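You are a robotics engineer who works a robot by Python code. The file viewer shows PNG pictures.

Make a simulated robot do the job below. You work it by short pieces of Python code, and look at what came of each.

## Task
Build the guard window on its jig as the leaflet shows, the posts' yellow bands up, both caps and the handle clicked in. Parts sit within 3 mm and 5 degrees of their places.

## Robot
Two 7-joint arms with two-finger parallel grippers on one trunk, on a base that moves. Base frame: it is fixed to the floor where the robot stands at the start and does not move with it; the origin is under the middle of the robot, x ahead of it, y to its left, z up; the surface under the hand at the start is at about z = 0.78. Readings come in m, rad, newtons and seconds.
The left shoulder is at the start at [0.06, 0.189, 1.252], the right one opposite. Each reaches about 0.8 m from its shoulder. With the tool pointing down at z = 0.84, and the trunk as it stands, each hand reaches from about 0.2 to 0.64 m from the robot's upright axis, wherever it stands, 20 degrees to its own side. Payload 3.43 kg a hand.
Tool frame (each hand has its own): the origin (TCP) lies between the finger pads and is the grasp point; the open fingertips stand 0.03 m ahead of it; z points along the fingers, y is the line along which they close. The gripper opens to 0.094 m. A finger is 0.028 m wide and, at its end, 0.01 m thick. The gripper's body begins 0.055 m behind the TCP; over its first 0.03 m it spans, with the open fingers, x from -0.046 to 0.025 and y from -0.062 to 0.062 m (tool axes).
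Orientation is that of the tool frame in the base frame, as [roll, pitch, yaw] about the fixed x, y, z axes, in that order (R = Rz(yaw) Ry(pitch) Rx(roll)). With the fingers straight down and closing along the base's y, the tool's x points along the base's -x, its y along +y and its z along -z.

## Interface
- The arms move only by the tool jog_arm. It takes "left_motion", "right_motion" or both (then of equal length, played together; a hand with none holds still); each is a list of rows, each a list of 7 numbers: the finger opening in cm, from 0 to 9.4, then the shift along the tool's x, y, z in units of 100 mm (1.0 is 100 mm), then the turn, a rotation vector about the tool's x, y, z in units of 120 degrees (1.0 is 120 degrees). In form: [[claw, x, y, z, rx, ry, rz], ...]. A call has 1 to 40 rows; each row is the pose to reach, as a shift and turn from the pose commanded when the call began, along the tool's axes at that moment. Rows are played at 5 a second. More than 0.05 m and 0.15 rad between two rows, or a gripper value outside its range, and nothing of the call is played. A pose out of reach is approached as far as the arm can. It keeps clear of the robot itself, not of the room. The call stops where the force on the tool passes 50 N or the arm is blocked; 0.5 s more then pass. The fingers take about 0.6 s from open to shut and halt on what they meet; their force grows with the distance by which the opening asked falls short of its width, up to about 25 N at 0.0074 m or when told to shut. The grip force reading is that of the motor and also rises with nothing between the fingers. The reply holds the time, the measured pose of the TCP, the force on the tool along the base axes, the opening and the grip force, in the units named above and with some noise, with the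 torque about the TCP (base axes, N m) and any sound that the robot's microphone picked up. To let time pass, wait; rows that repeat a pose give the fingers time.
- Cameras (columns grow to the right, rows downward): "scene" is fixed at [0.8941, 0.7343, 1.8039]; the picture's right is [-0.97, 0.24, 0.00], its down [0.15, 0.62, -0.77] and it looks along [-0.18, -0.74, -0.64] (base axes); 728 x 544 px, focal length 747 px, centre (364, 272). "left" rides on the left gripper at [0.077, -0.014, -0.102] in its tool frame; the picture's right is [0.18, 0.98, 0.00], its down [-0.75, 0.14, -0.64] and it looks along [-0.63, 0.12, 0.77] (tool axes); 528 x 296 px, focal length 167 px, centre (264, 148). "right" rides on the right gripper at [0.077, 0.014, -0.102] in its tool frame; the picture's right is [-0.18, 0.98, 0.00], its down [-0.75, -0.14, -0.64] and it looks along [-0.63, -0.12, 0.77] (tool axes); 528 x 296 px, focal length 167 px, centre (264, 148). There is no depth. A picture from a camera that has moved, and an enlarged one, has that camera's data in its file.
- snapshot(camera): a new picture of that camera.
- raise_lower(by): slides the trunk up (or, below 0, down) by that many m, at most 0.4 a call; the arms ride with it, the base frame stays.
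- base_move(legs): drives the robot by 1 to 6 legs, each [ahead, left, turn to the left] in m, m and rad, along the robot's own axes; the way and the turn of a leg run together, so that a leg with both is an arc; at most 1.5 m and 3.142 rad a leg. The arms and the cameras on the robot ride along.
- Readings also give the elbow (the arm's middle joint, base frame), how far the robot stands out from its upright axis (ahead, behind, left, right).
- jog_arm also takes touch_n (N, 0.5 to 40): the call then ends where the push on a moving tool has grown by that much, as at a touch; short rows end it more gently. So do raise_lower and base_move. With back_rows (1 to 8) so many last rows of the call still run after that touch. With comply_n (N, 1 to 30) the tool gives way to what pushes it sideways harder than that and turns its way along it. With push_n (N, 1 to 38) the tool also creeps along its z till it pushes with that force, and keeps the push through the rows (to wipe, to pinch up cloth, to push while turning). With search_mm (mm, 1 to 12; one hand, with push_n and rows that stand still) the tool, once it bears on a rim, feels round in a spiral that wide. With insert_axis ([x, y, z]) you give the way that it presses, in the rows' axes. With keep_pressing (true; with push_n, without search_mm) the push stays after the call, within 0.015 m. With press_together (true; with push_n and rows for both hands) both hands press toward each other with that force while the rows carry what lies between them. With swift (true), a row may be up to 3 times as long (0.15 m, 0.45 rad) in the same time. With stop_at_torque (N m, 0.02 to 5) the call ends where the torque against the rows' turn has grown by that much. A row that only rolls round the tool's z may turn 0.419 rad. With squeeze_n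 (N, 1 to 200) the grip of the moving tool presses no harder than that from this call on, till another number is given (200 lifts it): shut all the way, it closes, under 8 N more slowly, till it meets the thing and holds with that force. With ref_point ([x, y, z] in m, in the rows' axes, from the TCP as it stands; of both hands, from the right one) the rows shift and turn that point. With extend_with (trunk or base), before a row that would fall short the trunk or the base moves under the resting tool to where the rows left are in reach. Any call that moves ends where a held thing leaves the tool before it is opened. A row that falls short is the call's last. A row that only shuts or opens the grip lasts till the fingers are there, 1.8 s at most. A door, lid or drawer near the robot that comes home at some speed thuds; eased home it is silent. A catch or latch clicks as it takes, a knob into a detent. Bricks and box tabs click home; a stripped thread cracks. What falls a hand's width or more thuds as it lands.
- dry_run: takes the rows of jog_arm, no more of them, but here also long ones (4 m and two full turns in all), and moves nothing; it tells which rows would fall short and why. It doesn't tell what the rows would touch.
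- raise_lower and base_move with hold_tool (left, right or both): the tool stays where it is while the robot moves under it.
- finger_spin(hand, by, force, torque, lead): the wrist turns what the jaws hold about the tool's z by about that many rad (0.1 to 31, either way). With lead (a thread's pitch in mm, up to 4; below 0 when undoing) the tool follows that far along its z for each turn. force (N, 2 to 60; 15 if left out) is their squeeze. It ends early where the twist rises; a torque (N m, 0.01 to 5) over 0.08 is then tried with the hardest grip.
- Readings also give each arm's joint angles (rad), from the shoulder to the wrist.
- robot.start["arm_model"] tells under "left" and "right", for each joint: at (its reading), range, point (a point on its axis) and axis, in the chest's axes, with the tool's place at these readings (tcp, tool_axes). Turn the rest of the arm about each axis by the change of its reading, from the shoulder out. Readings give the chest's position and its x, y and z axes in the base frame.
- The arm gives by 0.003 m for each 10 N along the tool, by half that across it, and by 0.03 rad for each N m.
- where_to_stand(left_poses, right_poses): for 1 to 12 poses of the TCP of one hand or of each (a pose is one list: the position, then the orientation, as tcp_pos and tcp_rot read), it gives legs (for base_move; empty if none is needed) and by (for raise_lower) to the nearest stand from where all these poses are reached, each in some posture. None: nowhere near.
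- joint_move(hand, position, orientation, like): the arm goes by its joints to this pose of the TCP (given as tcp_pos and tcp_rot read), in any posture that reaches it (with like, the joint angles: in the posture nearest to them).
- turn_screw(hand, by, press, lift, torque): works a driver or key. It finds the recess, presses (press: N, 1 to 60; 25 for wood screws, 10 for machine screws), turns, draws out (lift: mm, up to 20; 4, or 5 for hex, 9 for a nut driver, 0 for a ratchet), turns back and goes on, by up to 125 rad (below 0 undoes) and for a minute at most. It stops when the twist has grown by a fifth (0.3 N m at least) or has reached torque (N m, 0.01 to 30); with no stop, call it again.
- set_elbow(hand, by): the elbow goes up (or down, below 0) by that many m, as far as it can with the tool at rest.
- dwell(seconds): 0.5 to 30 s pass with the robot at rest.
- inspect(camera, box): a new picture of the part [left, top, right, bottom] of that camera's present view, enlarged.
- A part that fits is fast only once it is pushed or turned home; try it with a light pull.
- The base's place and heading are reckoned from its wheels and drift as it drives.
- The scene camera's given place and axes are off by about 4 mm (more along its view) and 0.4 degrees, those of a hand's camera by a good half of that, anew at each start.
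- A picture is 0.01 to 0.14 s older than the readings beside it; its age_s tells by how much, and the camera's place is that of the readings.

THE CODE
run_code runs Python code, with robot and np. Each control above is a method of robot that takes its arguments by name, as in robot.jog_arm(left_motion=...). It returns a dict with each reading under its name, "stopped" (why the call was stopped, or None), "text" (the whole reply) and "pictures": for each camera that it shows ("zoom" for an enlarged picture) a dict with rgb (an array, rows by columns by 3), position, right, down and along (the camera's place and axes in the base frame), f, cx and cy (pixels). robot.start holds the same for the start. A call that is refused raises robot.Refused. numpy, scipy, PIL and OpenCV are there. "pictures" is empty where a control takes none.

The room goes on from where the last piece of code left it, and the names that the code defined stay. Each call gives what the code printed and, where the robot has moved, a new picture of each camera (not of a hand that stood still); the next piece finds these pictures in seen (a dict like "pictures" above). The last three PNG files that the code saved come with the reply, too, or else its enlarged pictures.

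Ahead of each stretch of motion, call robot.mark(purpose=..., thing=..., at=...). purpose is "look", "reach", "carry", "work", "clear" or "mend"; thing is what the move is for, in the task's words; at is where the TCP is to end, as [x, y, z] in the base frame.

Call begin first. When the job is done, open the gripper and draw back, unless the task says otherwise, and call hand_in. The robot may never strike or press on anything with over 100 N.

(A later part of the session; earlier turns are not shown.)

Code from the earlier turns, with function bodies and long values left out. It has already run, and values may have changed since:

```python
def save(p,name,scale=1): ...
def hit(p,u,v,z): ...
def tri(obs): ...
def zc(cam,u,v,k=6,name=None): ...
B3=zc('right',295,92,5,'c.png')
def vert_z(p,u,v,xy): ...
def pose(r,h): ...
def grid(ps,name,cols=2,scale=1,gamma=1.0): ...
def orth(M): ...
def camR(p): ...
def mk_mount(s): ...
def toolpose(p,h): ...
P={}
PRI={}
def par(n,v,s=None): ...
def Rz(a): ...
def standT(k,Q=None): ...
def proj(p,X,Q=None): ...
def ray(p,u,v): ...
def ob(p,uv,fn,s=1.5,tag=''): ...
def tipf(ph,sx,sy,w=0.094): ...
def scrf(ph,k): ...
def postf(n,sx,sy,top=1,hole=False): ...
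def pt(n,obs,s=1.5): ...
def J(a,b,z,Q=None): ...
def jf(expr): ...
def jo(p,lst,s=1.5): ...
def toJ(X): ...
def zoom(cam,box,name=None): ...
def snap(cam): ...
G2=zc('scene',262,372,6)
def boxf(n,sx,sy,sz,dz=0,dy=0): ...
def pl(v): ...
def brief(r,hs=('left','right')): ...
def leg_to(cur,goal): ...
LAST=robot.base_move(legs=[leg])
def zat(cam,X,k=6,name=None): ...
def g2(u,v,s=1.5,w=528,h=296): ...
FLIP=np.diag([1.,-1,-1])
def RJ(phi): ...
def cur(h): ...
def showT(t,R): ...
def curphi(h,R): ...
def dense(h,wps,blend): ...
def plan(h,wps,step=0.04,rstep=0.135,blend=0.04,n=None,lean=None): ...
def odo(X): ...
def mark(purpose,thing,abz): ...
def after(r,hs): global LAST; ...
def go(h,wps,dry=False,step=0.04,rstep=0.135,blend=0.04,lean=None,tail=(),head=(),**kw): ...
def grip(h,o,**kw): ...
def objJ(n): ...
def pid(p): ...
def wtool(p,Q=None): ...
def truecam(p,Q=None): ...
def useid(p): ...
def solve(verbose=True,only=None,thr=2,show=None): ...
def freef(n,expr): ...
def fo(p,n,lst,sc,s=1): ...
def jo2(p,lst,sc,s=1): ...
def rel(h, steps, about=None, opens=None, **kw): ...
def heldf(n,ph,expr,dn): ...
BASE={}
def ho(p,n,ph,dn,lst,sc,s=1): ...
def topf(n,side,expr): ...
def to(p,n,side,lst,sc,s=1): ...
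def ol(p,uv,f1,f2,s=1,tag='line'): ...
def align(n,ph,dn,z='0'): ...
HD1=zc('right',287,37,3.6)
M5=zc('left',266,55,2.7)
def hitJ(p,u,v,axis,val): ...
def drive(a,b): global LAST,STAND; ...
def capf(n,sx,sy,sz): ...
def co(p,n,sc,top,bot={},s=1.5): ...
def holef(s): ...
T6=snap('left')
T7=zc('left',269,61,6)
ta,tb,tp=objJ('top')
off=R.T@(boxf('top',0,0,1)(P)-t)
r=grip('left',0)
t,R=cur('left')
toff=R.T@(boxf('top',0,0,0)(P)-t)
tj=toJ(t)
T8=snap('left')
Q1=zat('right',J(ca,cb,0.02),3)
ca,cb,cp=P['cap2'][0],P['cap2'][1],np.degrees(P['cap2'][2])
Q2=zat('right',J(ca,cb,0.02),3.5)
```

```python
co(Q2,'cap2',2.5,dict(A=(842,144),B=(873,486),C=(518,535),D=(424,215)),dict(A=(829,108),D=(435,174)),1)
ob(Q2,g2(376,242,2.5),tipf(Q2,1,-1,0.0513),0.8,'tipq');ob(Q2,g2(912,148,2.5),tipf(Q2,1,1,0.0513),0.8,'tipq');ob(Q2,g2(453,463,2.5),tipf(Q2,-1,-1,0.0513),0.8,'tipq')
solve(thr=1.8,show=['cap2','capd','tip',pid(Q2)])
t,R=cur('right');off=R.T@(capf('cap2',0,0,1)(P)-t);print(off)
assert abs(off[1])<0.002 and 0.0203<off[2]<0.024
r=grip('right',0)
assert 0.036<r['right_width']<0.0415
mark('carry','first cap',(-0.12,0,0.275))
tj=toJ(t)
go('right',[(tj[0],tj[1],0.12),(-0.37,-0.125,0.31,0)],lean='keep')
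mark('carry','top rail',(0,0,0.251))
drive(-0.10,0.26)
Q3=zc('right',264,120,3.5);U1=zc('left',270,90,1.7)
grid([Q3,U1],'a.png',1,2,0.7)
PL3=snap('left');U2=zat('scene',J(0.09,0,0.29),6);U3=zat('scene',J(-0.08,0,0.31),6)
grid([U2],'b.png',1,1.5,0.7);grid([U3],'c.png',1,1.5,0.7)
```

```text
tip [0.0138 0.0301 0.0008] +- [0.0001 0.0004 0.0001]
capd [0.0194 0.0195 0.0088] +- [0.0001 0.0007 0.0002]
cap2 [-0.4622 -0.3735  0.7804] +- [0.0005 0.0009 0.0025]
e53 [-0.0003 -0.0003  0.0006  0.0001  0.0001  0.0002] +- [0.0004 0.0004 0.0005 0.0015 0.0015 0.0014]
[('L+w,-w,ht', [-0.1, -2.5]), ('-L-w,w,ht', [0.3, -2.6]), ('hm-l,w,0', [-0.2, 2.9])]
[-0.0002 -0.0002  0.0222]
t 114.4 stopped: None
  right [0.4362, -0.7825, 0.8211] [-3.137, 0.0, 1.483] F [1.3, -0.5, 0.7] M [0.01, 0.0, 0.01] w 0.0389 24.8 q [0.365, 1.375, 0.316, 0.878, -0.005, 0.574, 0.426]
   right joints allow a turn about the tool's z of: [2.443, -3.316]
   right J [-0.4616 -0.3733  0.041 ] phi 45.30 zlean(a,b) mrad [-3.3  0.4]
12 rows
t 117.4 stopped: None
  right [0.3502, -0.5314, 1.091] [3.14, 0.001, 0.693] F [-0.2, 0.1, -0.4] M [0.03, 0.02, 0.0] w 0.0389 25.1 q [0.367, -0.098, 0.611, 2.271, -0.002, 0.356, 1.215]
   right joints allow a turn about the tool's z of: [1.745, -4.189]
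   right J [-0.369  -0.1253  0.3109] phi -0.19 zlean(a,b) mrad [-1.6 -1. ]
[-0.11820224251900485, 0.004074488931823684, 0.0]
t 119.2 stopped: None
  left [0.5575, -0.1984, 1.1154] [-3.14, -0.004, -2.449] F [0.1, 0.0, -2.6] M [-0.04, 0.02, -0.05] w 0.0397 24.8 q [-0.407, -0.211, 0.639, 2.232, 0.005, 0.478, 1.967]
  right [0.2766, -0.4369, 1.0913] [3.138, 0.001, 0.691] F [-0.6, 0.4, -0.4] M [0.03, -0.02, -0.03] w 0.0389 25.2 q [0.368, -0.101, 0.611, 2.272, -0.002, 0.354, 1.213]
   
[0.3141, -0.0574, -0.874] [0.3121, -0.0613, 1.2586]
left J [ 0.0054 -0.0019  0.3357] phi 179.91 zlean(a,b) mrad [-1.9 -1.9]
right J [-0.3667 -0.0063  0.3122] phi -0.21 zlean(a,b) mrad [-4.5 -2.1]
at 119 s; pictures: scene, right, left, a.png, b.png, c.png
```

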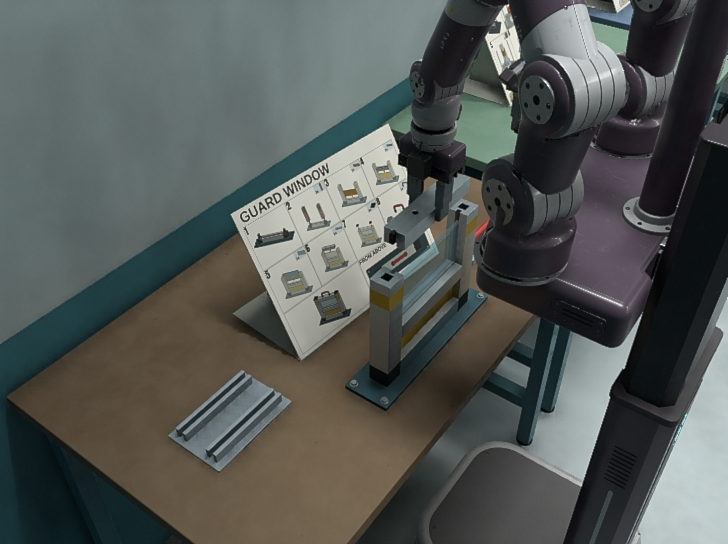

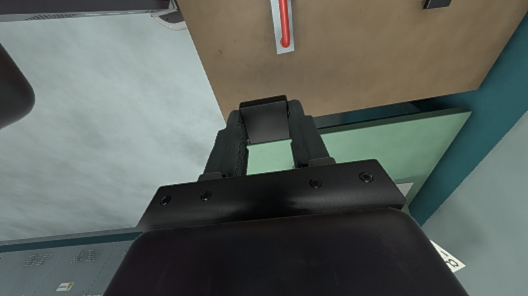

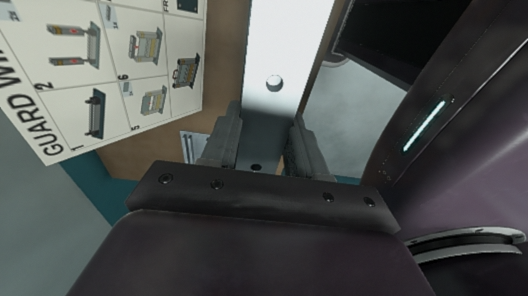

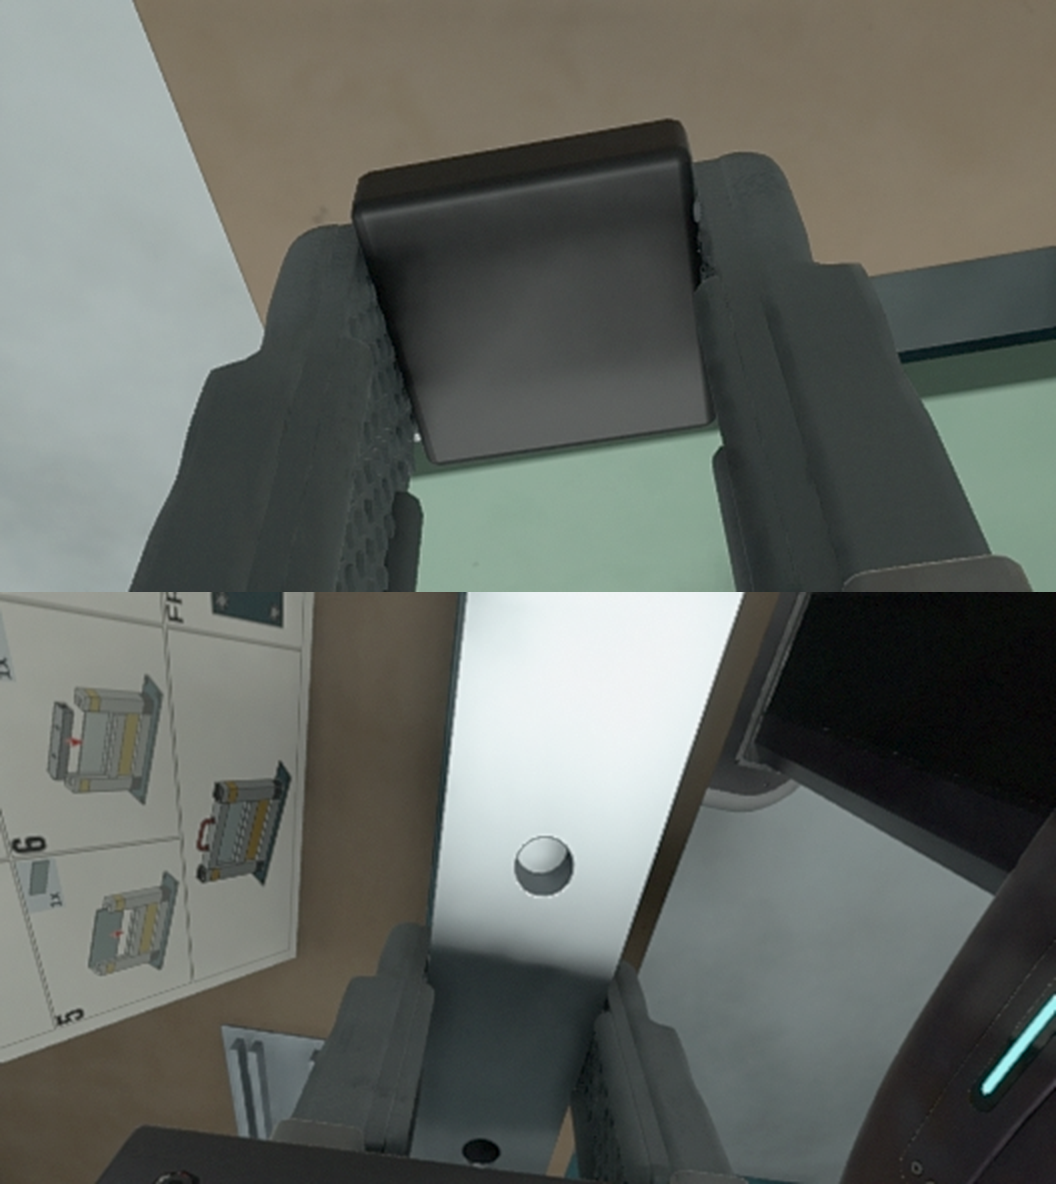

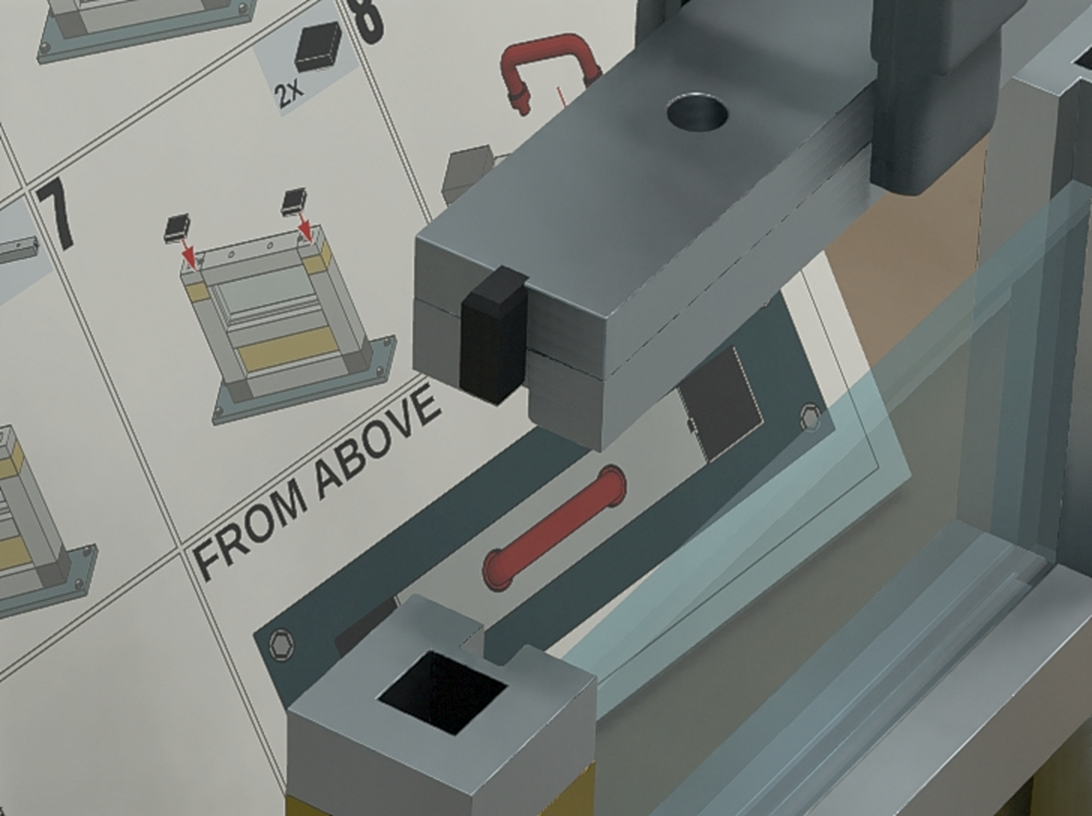

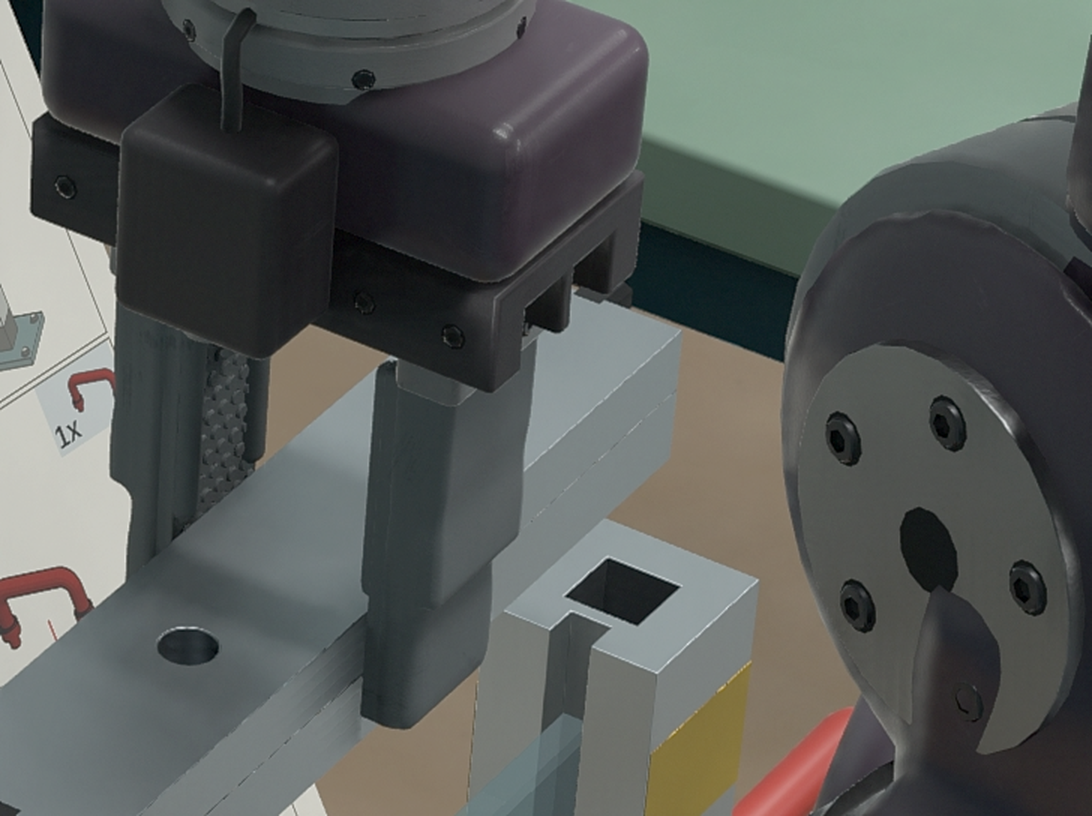

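```python
BASE['ht']=(Rz(np.pi)@FLIP).T
par('ht',[-toff[0],0,-toff[2],0,0.0,0],[.0015,.0003,.001,.002,.01,.0015]);useid(PL3)
ho(U2,'ht',PL3,'topd',[((415,237),'l,-w,H'),((607,319),'l,w,H'),((601,452),'l,w,0'),((413,369),'l,-w,0'),((697.5,112),'.04,0,H')],1.5)
ho(U3,'ht',PL3,'topd',[((682,331),'-l,w,H'),((669,457),'-l,w,0')],1.5)
ho(U1,'ht',PL3,'topd',[((544,866.5),'-.04,0,H'),((481,1152),'.04,0,H')],2,0.6)
for uv,e in [((466,594),'-w,H'),((411,1152),'-w,H'),((743,594),'w,H'),((547,1172),'w,H')]:
    ol(U1,g2(*uv,2),heldf('ht',PL3,'l,'+e,'topd'),heldf('ht',PL3,'-l,'+e,'topd'),0.6)
to(U2,'tL4',1,[((287,709),'w,-w'),((472,795),'w,w'),((599,679),'-w,w'),((414,594),'-w,-w')],1.5)
to(U3,'tR4',-1,[((487,606),'w,-w'),((658,674),'w,w'),((761,579),'-w,w'),((565,597),'h,-h'),((639,626),'h,h'),((682,586),'-h,h'),((608,558),'-h,-h')],1.5)
TL,TR='tL4','tR4'
solve(thr=1.8,show=['ht','topd','tL4','tR4','st3',pid(PL3)])
c,d,rv=align('ht',PL3,'topd')
assert np.abs(d[:2]).max()<0.012
dz=d[2]+0.007
r=rel('left',[(d[0]*f,d[1]*f,dz*g_,*(rv*f)) for f,g_ in ((0.3,0.2),(0.7,0.55),(0.9,0.85),(0.9,1.0))],about=c)
M2=zat('scene',J(0.10,0,0.26),6);M3b=snap('left');M4=zat('scene',J(-0.09,0,0.27),6)
grid([M2],'b.png',1,1.5,0.7);grid([M4],'c.png',1,1.5,0.7)
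align('ht',M3b,'topd')
print(proj(M2,heldf('ht',M3b,'l,w,H','topd')(P))*1.5,proj(M4,heldf('ht',M3b,'-l,w,H','topd')(P))*1.5)
HD2=zc('right',285,30,5);CP3=zc('right',437,10,6);LF=zat('left',J(0.173,-0.154,0),6);grid([HD2,CP3,HD1,LF],'a.png',2,1.5,0.7)
```

```text
topd [ 0.0984  0.0199  0.0289 -0.    ] +- [0.0002 0.0001 0.0002 0.0001]
tL4 [-0.0003 -0.0003  0.0038] +- [0.0002 0.0002 0.0039]
tR4 [ 0.     -0.0002 -0.0033] +- [0.0003 0.0002 0.0057]
st3 [-0.0052 -0.0023 -0.0002] +- [0.0009 0.0013 0.0026]
ht [-0.0003 -0.     -0.0373  0.0005  0.0023  0.0022] +- [0.0003 0.0001 0.0006 0.0019 0.0026 0.0013]
e56 [-0.0001  0.     -0.      0.0001  0.0003  0.0001] +- [0.0006 0.0006 0.0006 0.0015 0.0015 0.0014]
[('L+w,-w,ht', [-0.1, -2.5]), ('-L-w,w,ht', [0.3, -2.6]), ('hm-l,w,0', [-0.2, 3.0]), ('line', [-1.3, -0.1])]
ends [0.1028 0.0002 0.298 ] [-0.0941 -0.0002  0.2989] grooves [ 0.1037 -0.0004  0.2444] [-0.1039 -0.0003  0.2444] shift [-0.0045 -0.0003 -0.0541] turn [ 0.0011 -0.0044 -0.0025]
t 120.5 stopped: None
  left [0.5568, -0.2006, 1.0669] [-3.14, -0.004, -2.449] F [-0.7, 0.2, -2.5] M [-0.04, 0.01, -0.02] w 0.0397 24.5 q [-0.419, -0.017, 0.667, 2.241, 0.01, 0.248, 1.974]
   left joints allow a turn about the tool's z of: [4.887, -0.873]
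   left J [0.0022 0.0003 0.2874] phi -179.96 zlean(a,b) mrad [-3.4 -2.2]
ends [0.1002 0.0005 0.2496] [-0.0966 -0.0001  0.2507] grooves [ 0.1037 -0.0004  0.2444] [-0.1039 -0.0003  0.2444] shift [-0.0019 -0.0005 -0.0058] turn [ 0.0017 -0.0057 -0.0033]
[643.8672 372.0765] [656.6945 386.7092]
at 120 s; pictures: scene, left, b.png, c.png, a.png
```

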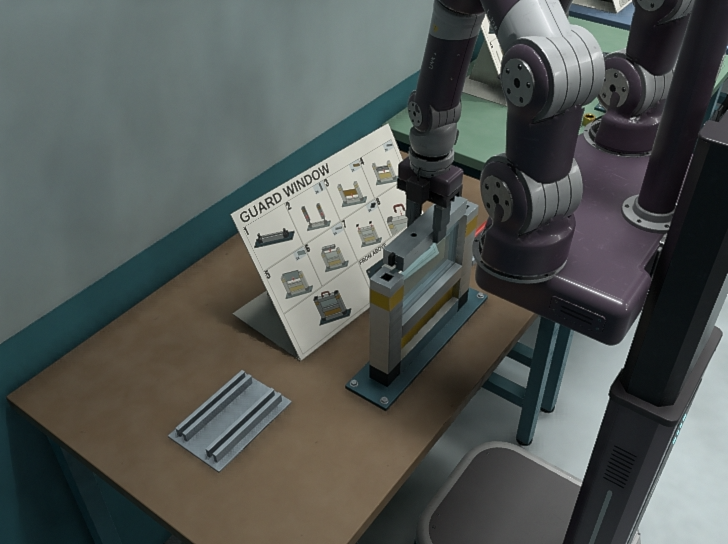

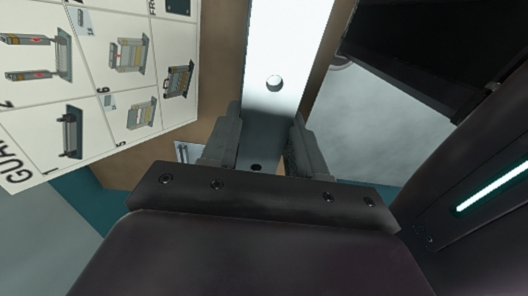

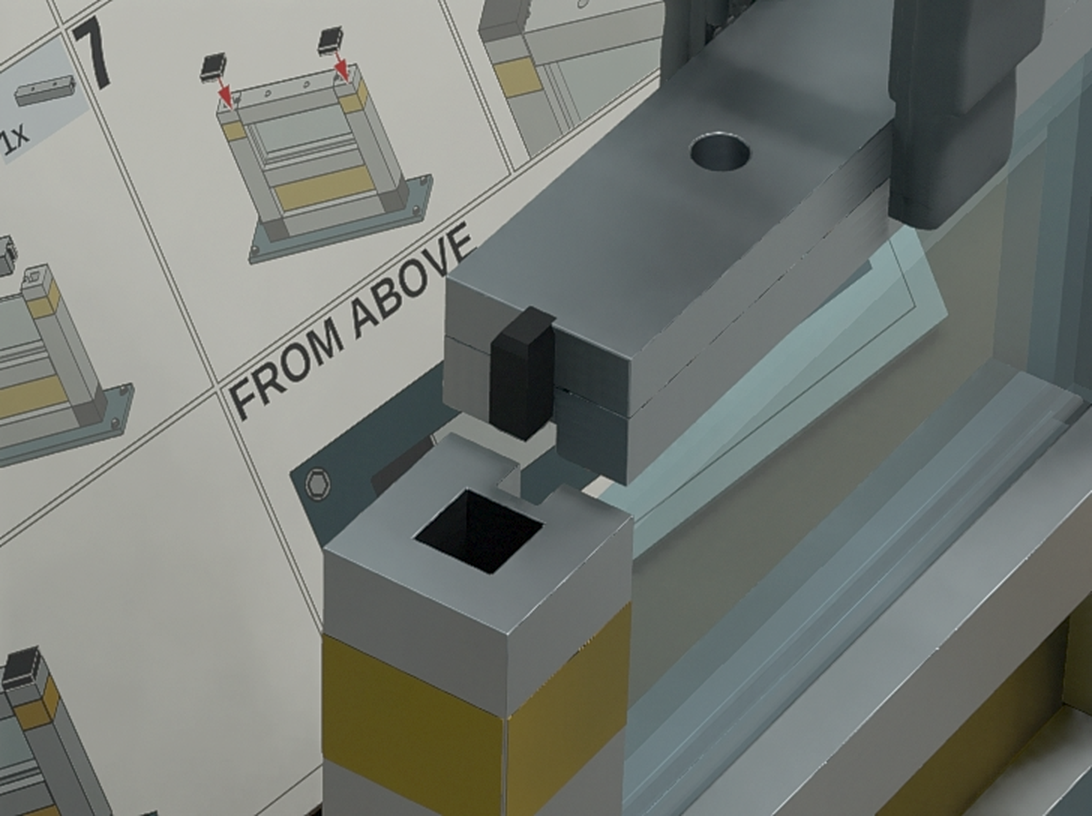

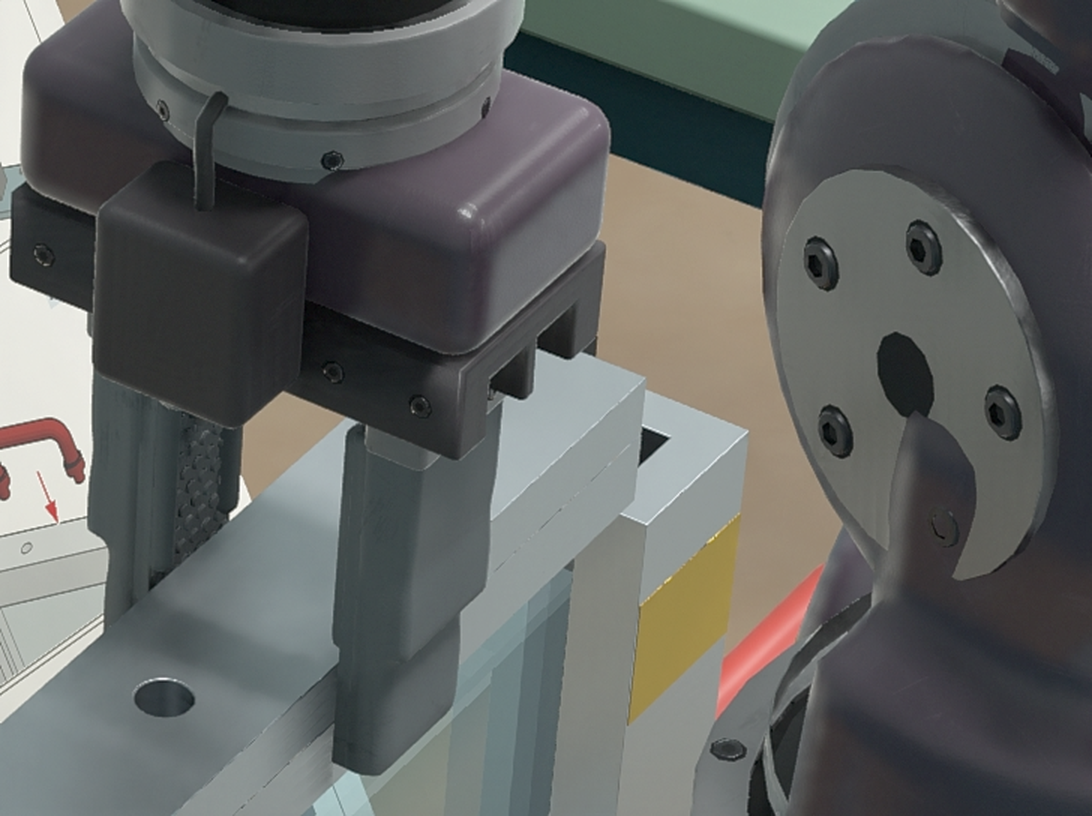

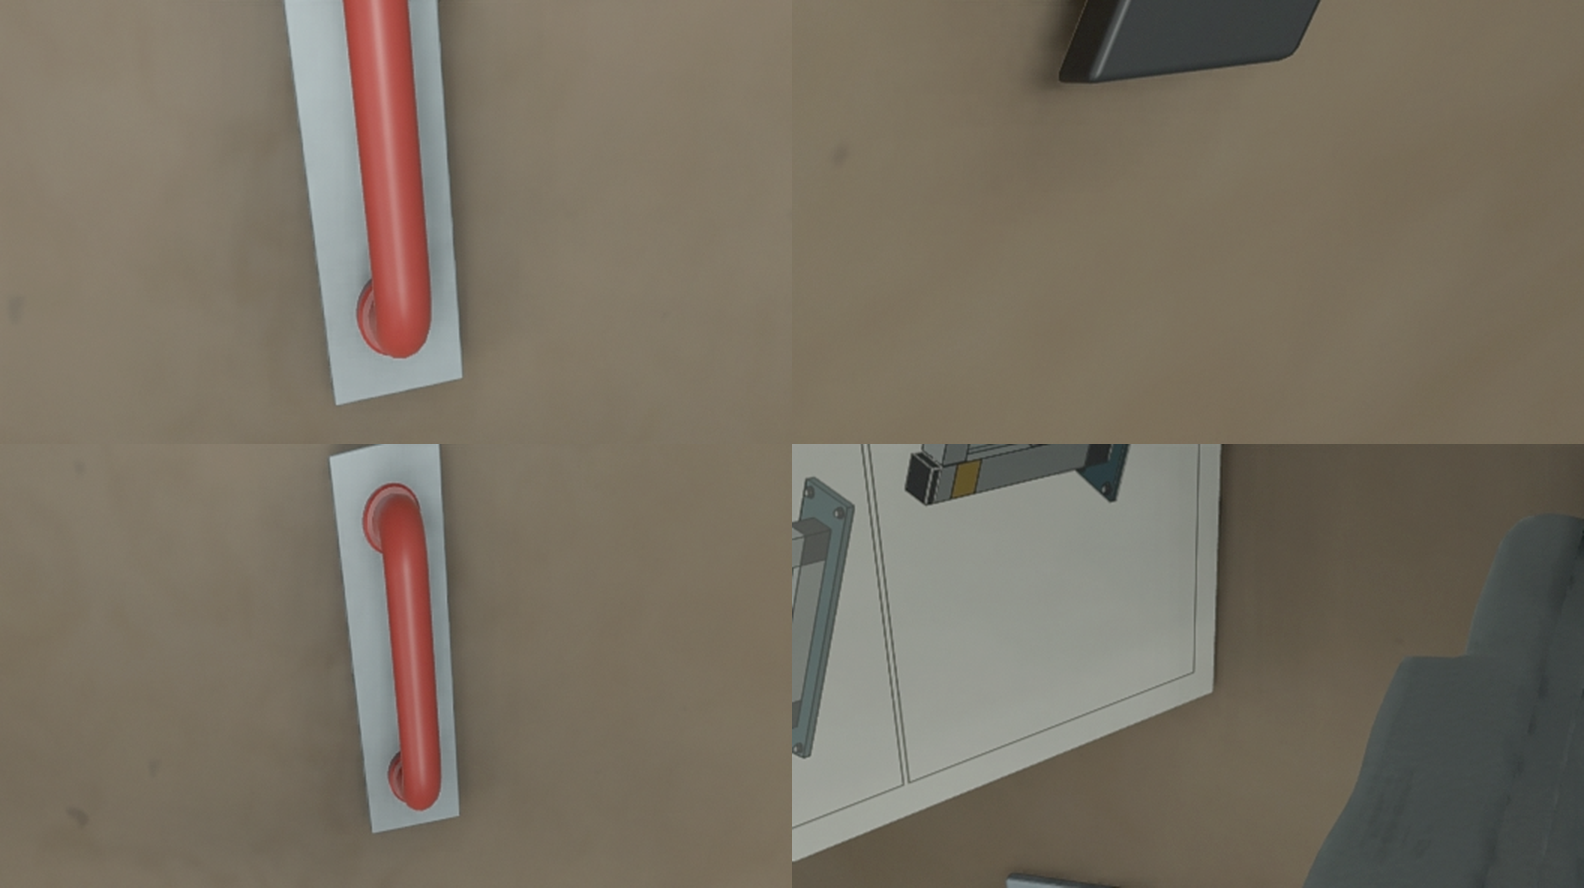

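```python
PRI[pid(PL3)][1][:3]=0.003;useid(M3b)
ho(M2,'ht',M3b,'topd',[((445,277),'l,-w,H'),((631,358),'l,w,H'),((626,487),'l,w,0'),((442,404),'l,-w,0'),((720.5,151),'.04,0,H')],1.5)
ho(M4,'ht',M3b,'topd',[((647,378),'-l,w,H'),((635,500),'-l,w,0')],1.5)
pt('leafc',[(G2,916/1.5,248/1.5),(M5,211/2.5,710/2.5),(LF,*g2(1194,672))],0.8)
ob(HD2,g2(336,405),lambda Q:Q['h3'],0.8,'h3');ob(HD1,g2(373,833),lambda Q:Q['h3'],0.8,'h3');ob(HD1,g2(330,457),lambda Q:Q['h2'],0.8,'h2')
pt('h4',[(HD2,*g2(462,378)),(HD1,*g2(459,815)),(B3,153,114)],0.8)
co(CP3,'cap1',1.5,dict(B=(1292,56),C=(1094,82)),dict(C=(1059,78)))
to(M2,'tL5',1,[((324,549),'w,-w'),((508,635),'w,w'),((635,519),'-w,w'),((451,433),'-w,-w'),((414,539),'h,-h'),((491,575),'h,h'),((546,526),'-h,h'),((469,489),'-h,-h')],1.5)
to(M4,'tR5',-1,[((647,523),'w,w'),((749,430),'-w,w'),((671,437),'-h,h')],1.5)
TL,TR='tL5','tR5'
solve(thr=1.8,show=['ht','tL5','tR5','st3',pid(PL3),pid(M3b),pid(HD2)])
c,d,rv=align('ht',M3b,'topd');print(LAST['chest position'],LAST['robot x, y, heading'])
```

```text
st3 [-0.0027 -0.0024 -0.003 ] +- [0.0008 0.0008 0.0016]
ht [-0.0006 -0.0001 -0.0369  0.001   0.0024  0.0029] +- [0.0003 0.0001 0.0005 0.0018 0.0021 0.0012]
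e56 [-0.0022  0.0006 -0.001  -0.0003  0.0006  0.0009] +- [0.0008 0.0017 0.0013 0.0014 0.0014 0.0013]
e58 [-0.0003 -0.0007  0.0007  0.0002 -0.0002 -0.0005] +- [0.0005 0.0006 0.0005 0.0013 0.0011 0.0012]
tL5 [-0.0001 -0.0002  0.0006] +- [0.0002 0.0002 0.0053]
tR5 [-0.0003 -0.0004 -0.0094] +- [0.0004 0.0002 0.0098]
e59 [ 0.0005  0.0007 -0.0002  0.0012 -0.0008 -0.0002] +- [0.0005 0.0006 0.0005 0.0014 0.0013 0.0013]
[('L+w,-w,ht', [-0.1, -2.5]), ('-L-w,w,ht', [0.3, -2.6]), ('hm-l,w,0', [-0.2, 3.0]), ('line', [-1.3, -0.1])]
ends [ 0.1004 -0.0021  0.2508] [-0.0965 -0.0021  0.2519] grooves [ 0.1038 -0.0002  0.2445] [-0.1043 -0.0006  0.2445] shift [-0.0021  0.0018 -0.0068] turn [ 0.0011 -0.0056  0.0019]
[0.3122, -0.0624, 1.2622] [0.3142, -0.0576, -0.874]
at 120 s; pictures: none, as the robot has not moved
```

```python
r=rel('left',[(d[0]*0.7,d[1]*0.7,-0.001,*(rv*0.7)),(d[0]*0.85,d[1]*0.85,-0.003,*(rv*0.85))],about=c)
M2=zat('scene',J(0.10,0,0.26),6);M3c=snap('left');M4=zat('scene',J(-0.09,0,0.27),6);LF2=zat('left',P['leafc'],6)
grid([M2],'b.png',1,1.5,0.7);grid([M4],'c.png',1,1.5,0.7);grid([LF2],'a.png',1,1.5,0.7)
align('ht',M3c,'topd')
print(proj(M2,heldf('ht',M3c,'l,w,H','topd')(P))*1.5,proj(M4,heldf('ht',M3c,'-l,w,H','topd')(P))*1.5)
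```

```text
t 121.4 stopped: None
  left [0.5523, -0.2012, 1.0659] [3.139, 0.003, -2.449] F [-0.2, -0.1, -3.6] M [0.01, 0.01, 0.01] w 0.0397 24.9 q [-0.442, -0.009, 0.668, 2.236, -0.009, 0.251, 2.014]
   left joints allow a turn about the tool's z of: [5.061, -0.873]
   left J [-0.0005 -0.0007  0.2868] phi 179.87 zlean(a,b) mrad [4.  5.1]
ends [ 0.0974 -0.0005  0.2501] [-0.0995 -0.0007  0.2497] grooves [ 0.1038 -0.0002  0.2445] [-0.1043 -0.0006  0.2445] shift [ 0.0008  0.0002 -0.0054] turn [-0.0062  0.0016  0.0013]
[647.5116 356.7697] [660.3275 380.0865]
at 121 s; pictures: scene, left, b.png, c.png, a.png
```

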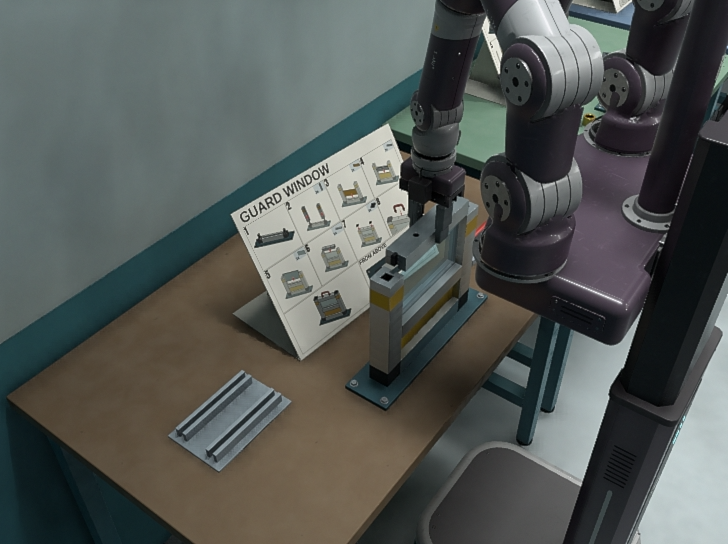

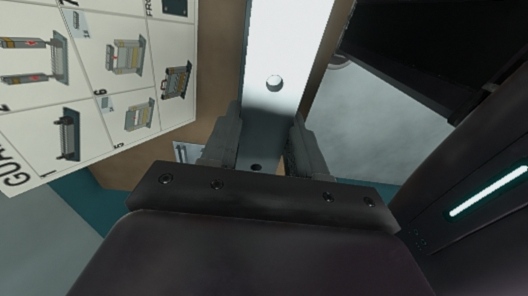

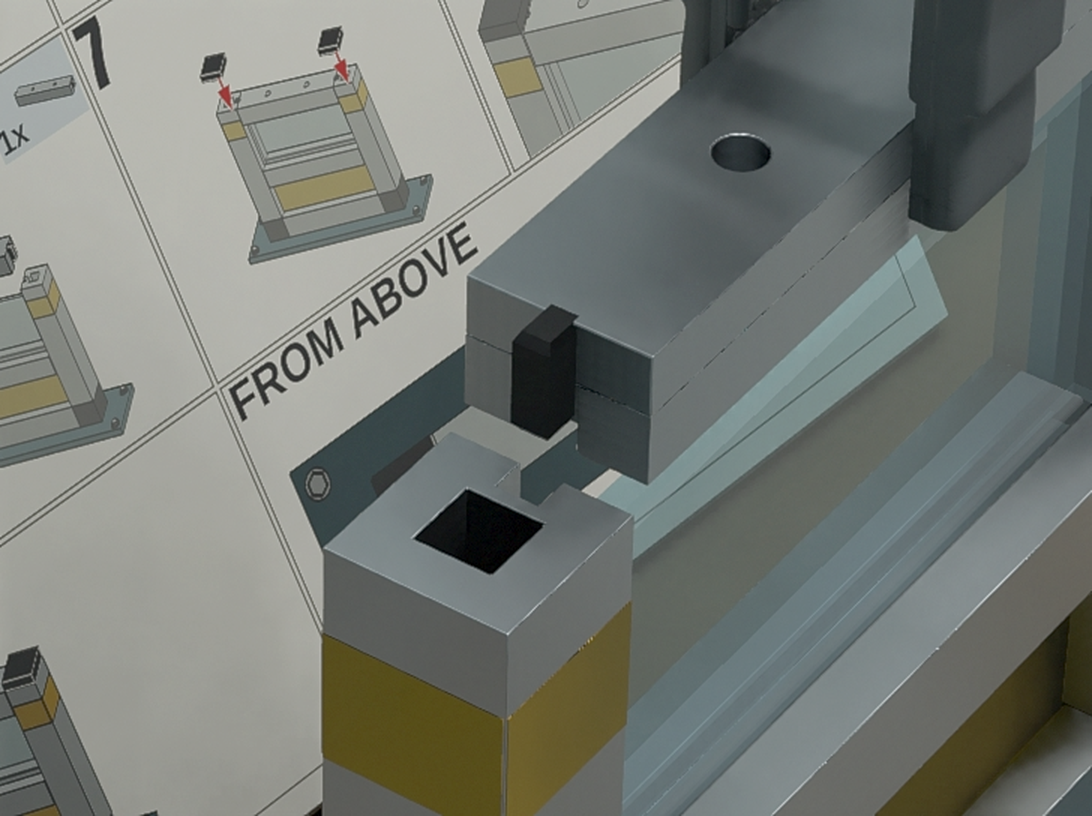

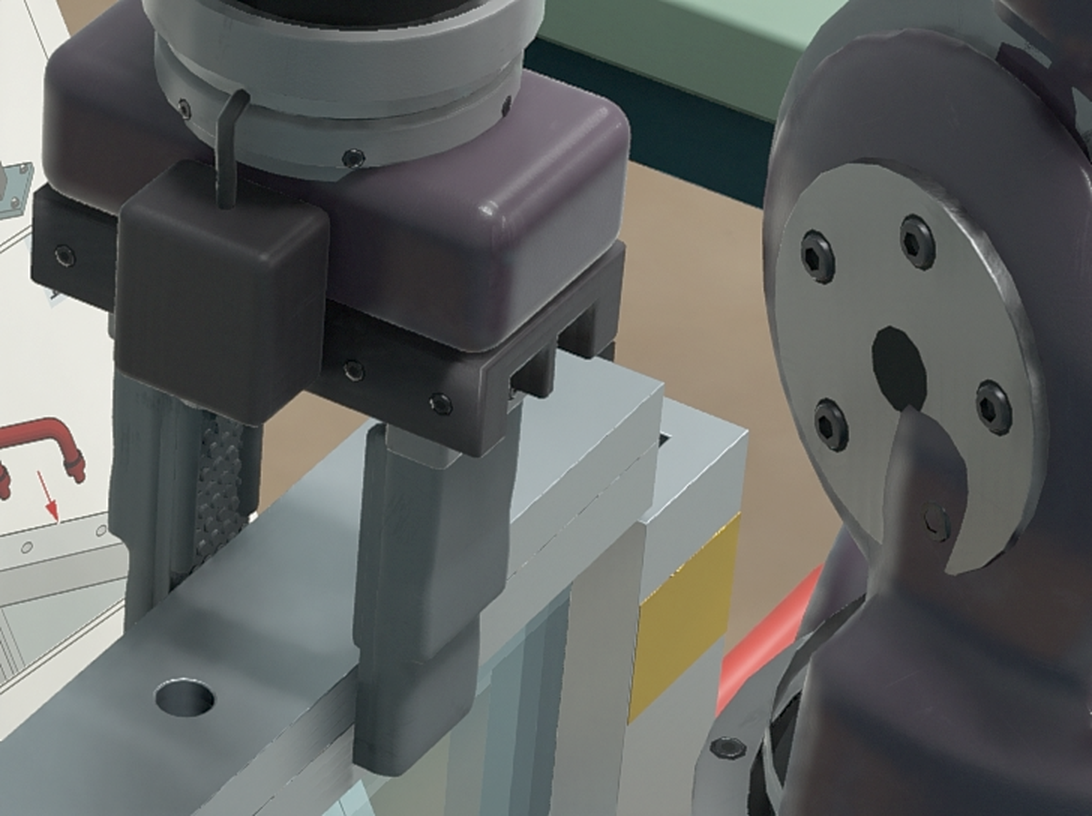

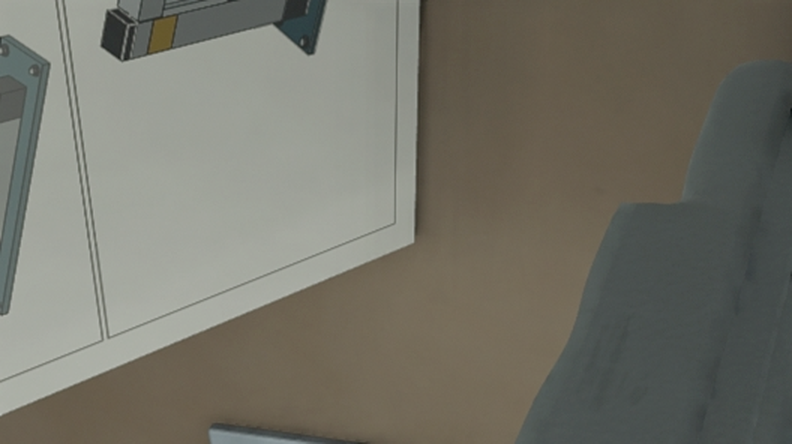

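```python
useid(M3c)
ho(M2,'ht',M3c,'topd',[((468,276),'l,-w,H'),((653,358),'l,w,H'),((647,486),'l,w,0'),((464,403),'l,-w,0'),((740.5,152.5),'.04,0,H')],1.5)
ho(M4,'ht',M3c,'topd',[((665,383),'-l,w,H'),((653,505),'-l,w,0')],1.5)
ob(LF2,g2(395,223),lambda Q:Q['leafc'],0.8,'leafc')
solve(False);c,d,rv=align('ht',M3c,'topd')
assert np.abs(d[:2]).max()<0.0025
rv=rv*0.5;D=c[2]-0.215
zs=[0.001,0.003,0.005,0.007,0.009,0.012,0.015,0.019,0.023]+[D+x for x in (-0.009,-0.006,-0.003,0.0,0.003,0.006,0.009)]
r=rel('left',[(d[0]*0.7,d[1]*0.7,-z,*rv) for z in zs],about=c,touch_n=8)
M3d=snap('left');c,d,rv=align('ht',M3d,'topd')
M2=zat('scene',J(0.0,0,0.235),5);grid([M2],'b.png',1,1.5,0.7)
```

```text
ends [0.0971 0.0003 0.2499] [-0.0998  0.0002  0.2494] grooves [ 0.1038 -0.0002  0.2445] [-0.1043 -0.0006  0.2445] shift [ 0.0011 -0.0006 -0.0052] turn [-0.0055  0.0023  0.0014]
t 124.8 stopped: stopped in row 15 (left hand): the force on the tool changed by as much as was asked; the commanded pose now lies on the row's line, as far along as the tool got
  left [0.5528, -0.2009, 1.0323] [-3.138, 0.003, -2.451] F [1.0, 1.0, -1.3] M [-0.05, 0.1, -0.06] w 0.0397 24.9 q [-0.438, 0.08, 0.752, 2.185, -0.031, 0.12, 2.033]
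   left joints allow a turn about the tool's z of: [1.222, -0.873] | stopped in row 15 (left hand): the force on the tool changed by as much as was asked; the commanded pose now lies on the row's line, as far along as the tool got
   left J [ 0.0003 -0.0008  0.2525] phi 179.74 zlean(a,b) mrad [ 4.  -4.3]
ends [ 0.0983 -0.0012  0.2157] [-0.0986 -0.0009  0.2153] grooves [ 0.1038 -0.0002  0.2445] [-0.1043 -0.0006  0.2445] shift [-0.0001  0.0006  0.029 ] turn [0.0033 0.0019 0.0036]
at 125 s; pictures: scene, left, b.png
```

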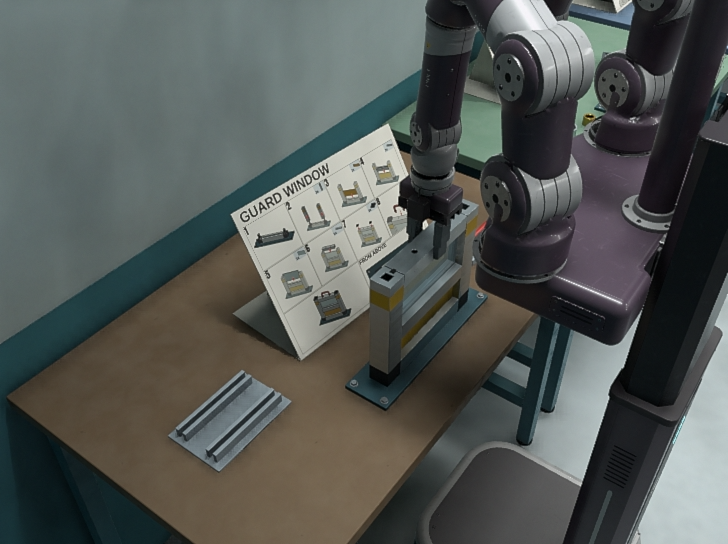

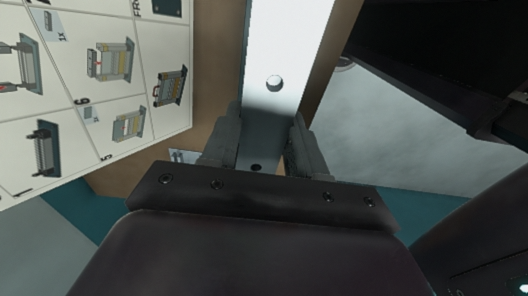

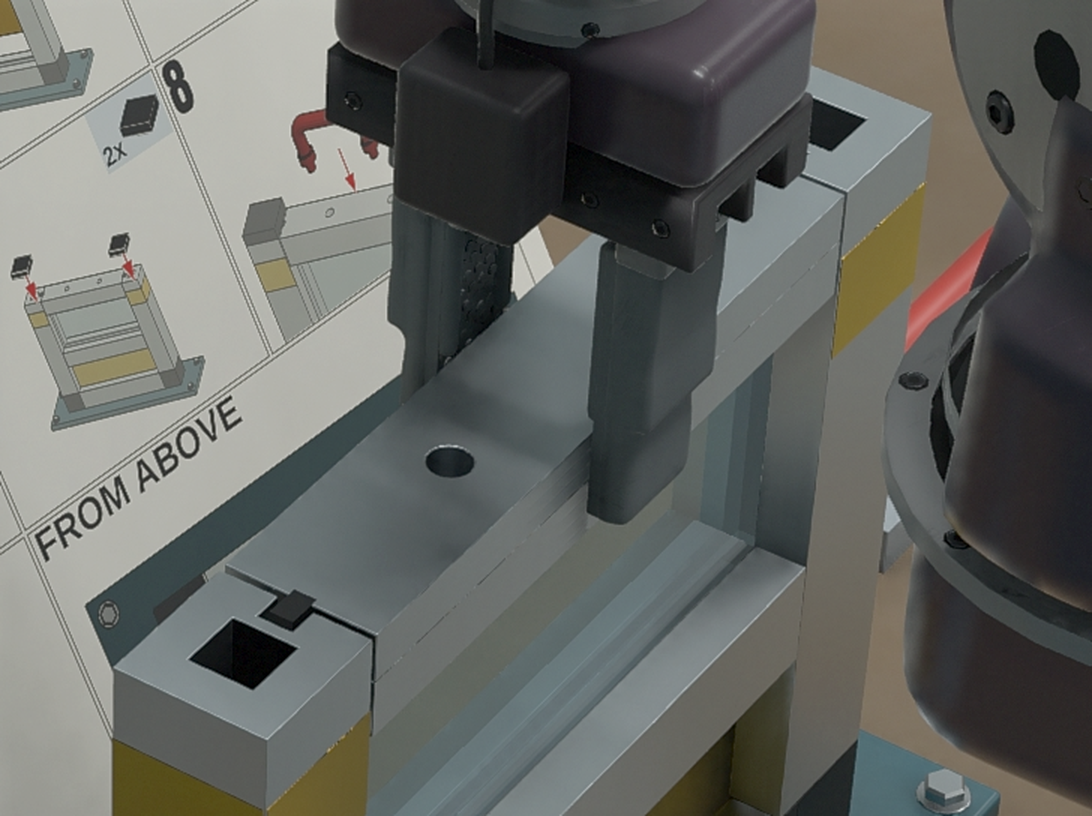

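```python
mark('clear','top rail',(0.42,-0.04,0.33))
go('left',[(0.0003,-0.0008,0.315,180,6.5),(0.42,-0.04,0.33,180,9.0)],head=(6.0,6.0),blend=0.025)
V1=zat('scene',J(0.0,0,0.24),5);grid([V1],'c.png',1,1.5,0.7)
mark('carry','first cap',(-0.12,0,0.277))
go('right',[(-0.15,-0.001,0.315,0),(-0.1205,-0.0004,0.298,0)],lean='keep',blend=0.02)
Q4=zc('right',264,115,3);Q5=zat('scene',J(-0.12,0,0.27),6);grid([Q4],'a.png',1,2.5,0.6);grid([Q5],'b.png',1,1.5,0.6)
```

```text
16 rows
t 129.4 stopped: None
  left [0.8992, 0.0392, 1.1081] [-3.139, -0.001, -2.442] F [0.9, -0.2, 0.2] M [0.01, 0.03, 0.0] w 0.089 0.0 q [0.935, 0.401, 0.387, 1.632, 0.003, 0.719, 0.634]
   left joints allow a turn about the tool's z of: [3.491, -2.269]
   left J [ 0.4197 -0.0387  0.3296] phi -179.76 zlean(a,b) mrad [ 0.1 -1.9]
8 rows
t 132.2 stopped: None
  right [0.4599, -0.2792, 1.0755] [3.141, 0.0, 0.698] F [0.4, -0.3, -0.6] M [0.0, 0.0, 0.04] w 0.0389 24.8 q [-0.675, 0.035, 0.646, 2.112, -0.002, 0.346, 2.25]
   right joints allow a turn about the tool's z of: [0.698, -5.236]
   right J [-0.123  -0.0017  0.2962] phi 0.19 zlean(a,b) mrad [-2.2 -1.6]
at 132 s; pictures: scene, right, left, c.png, a.png, b.png
```

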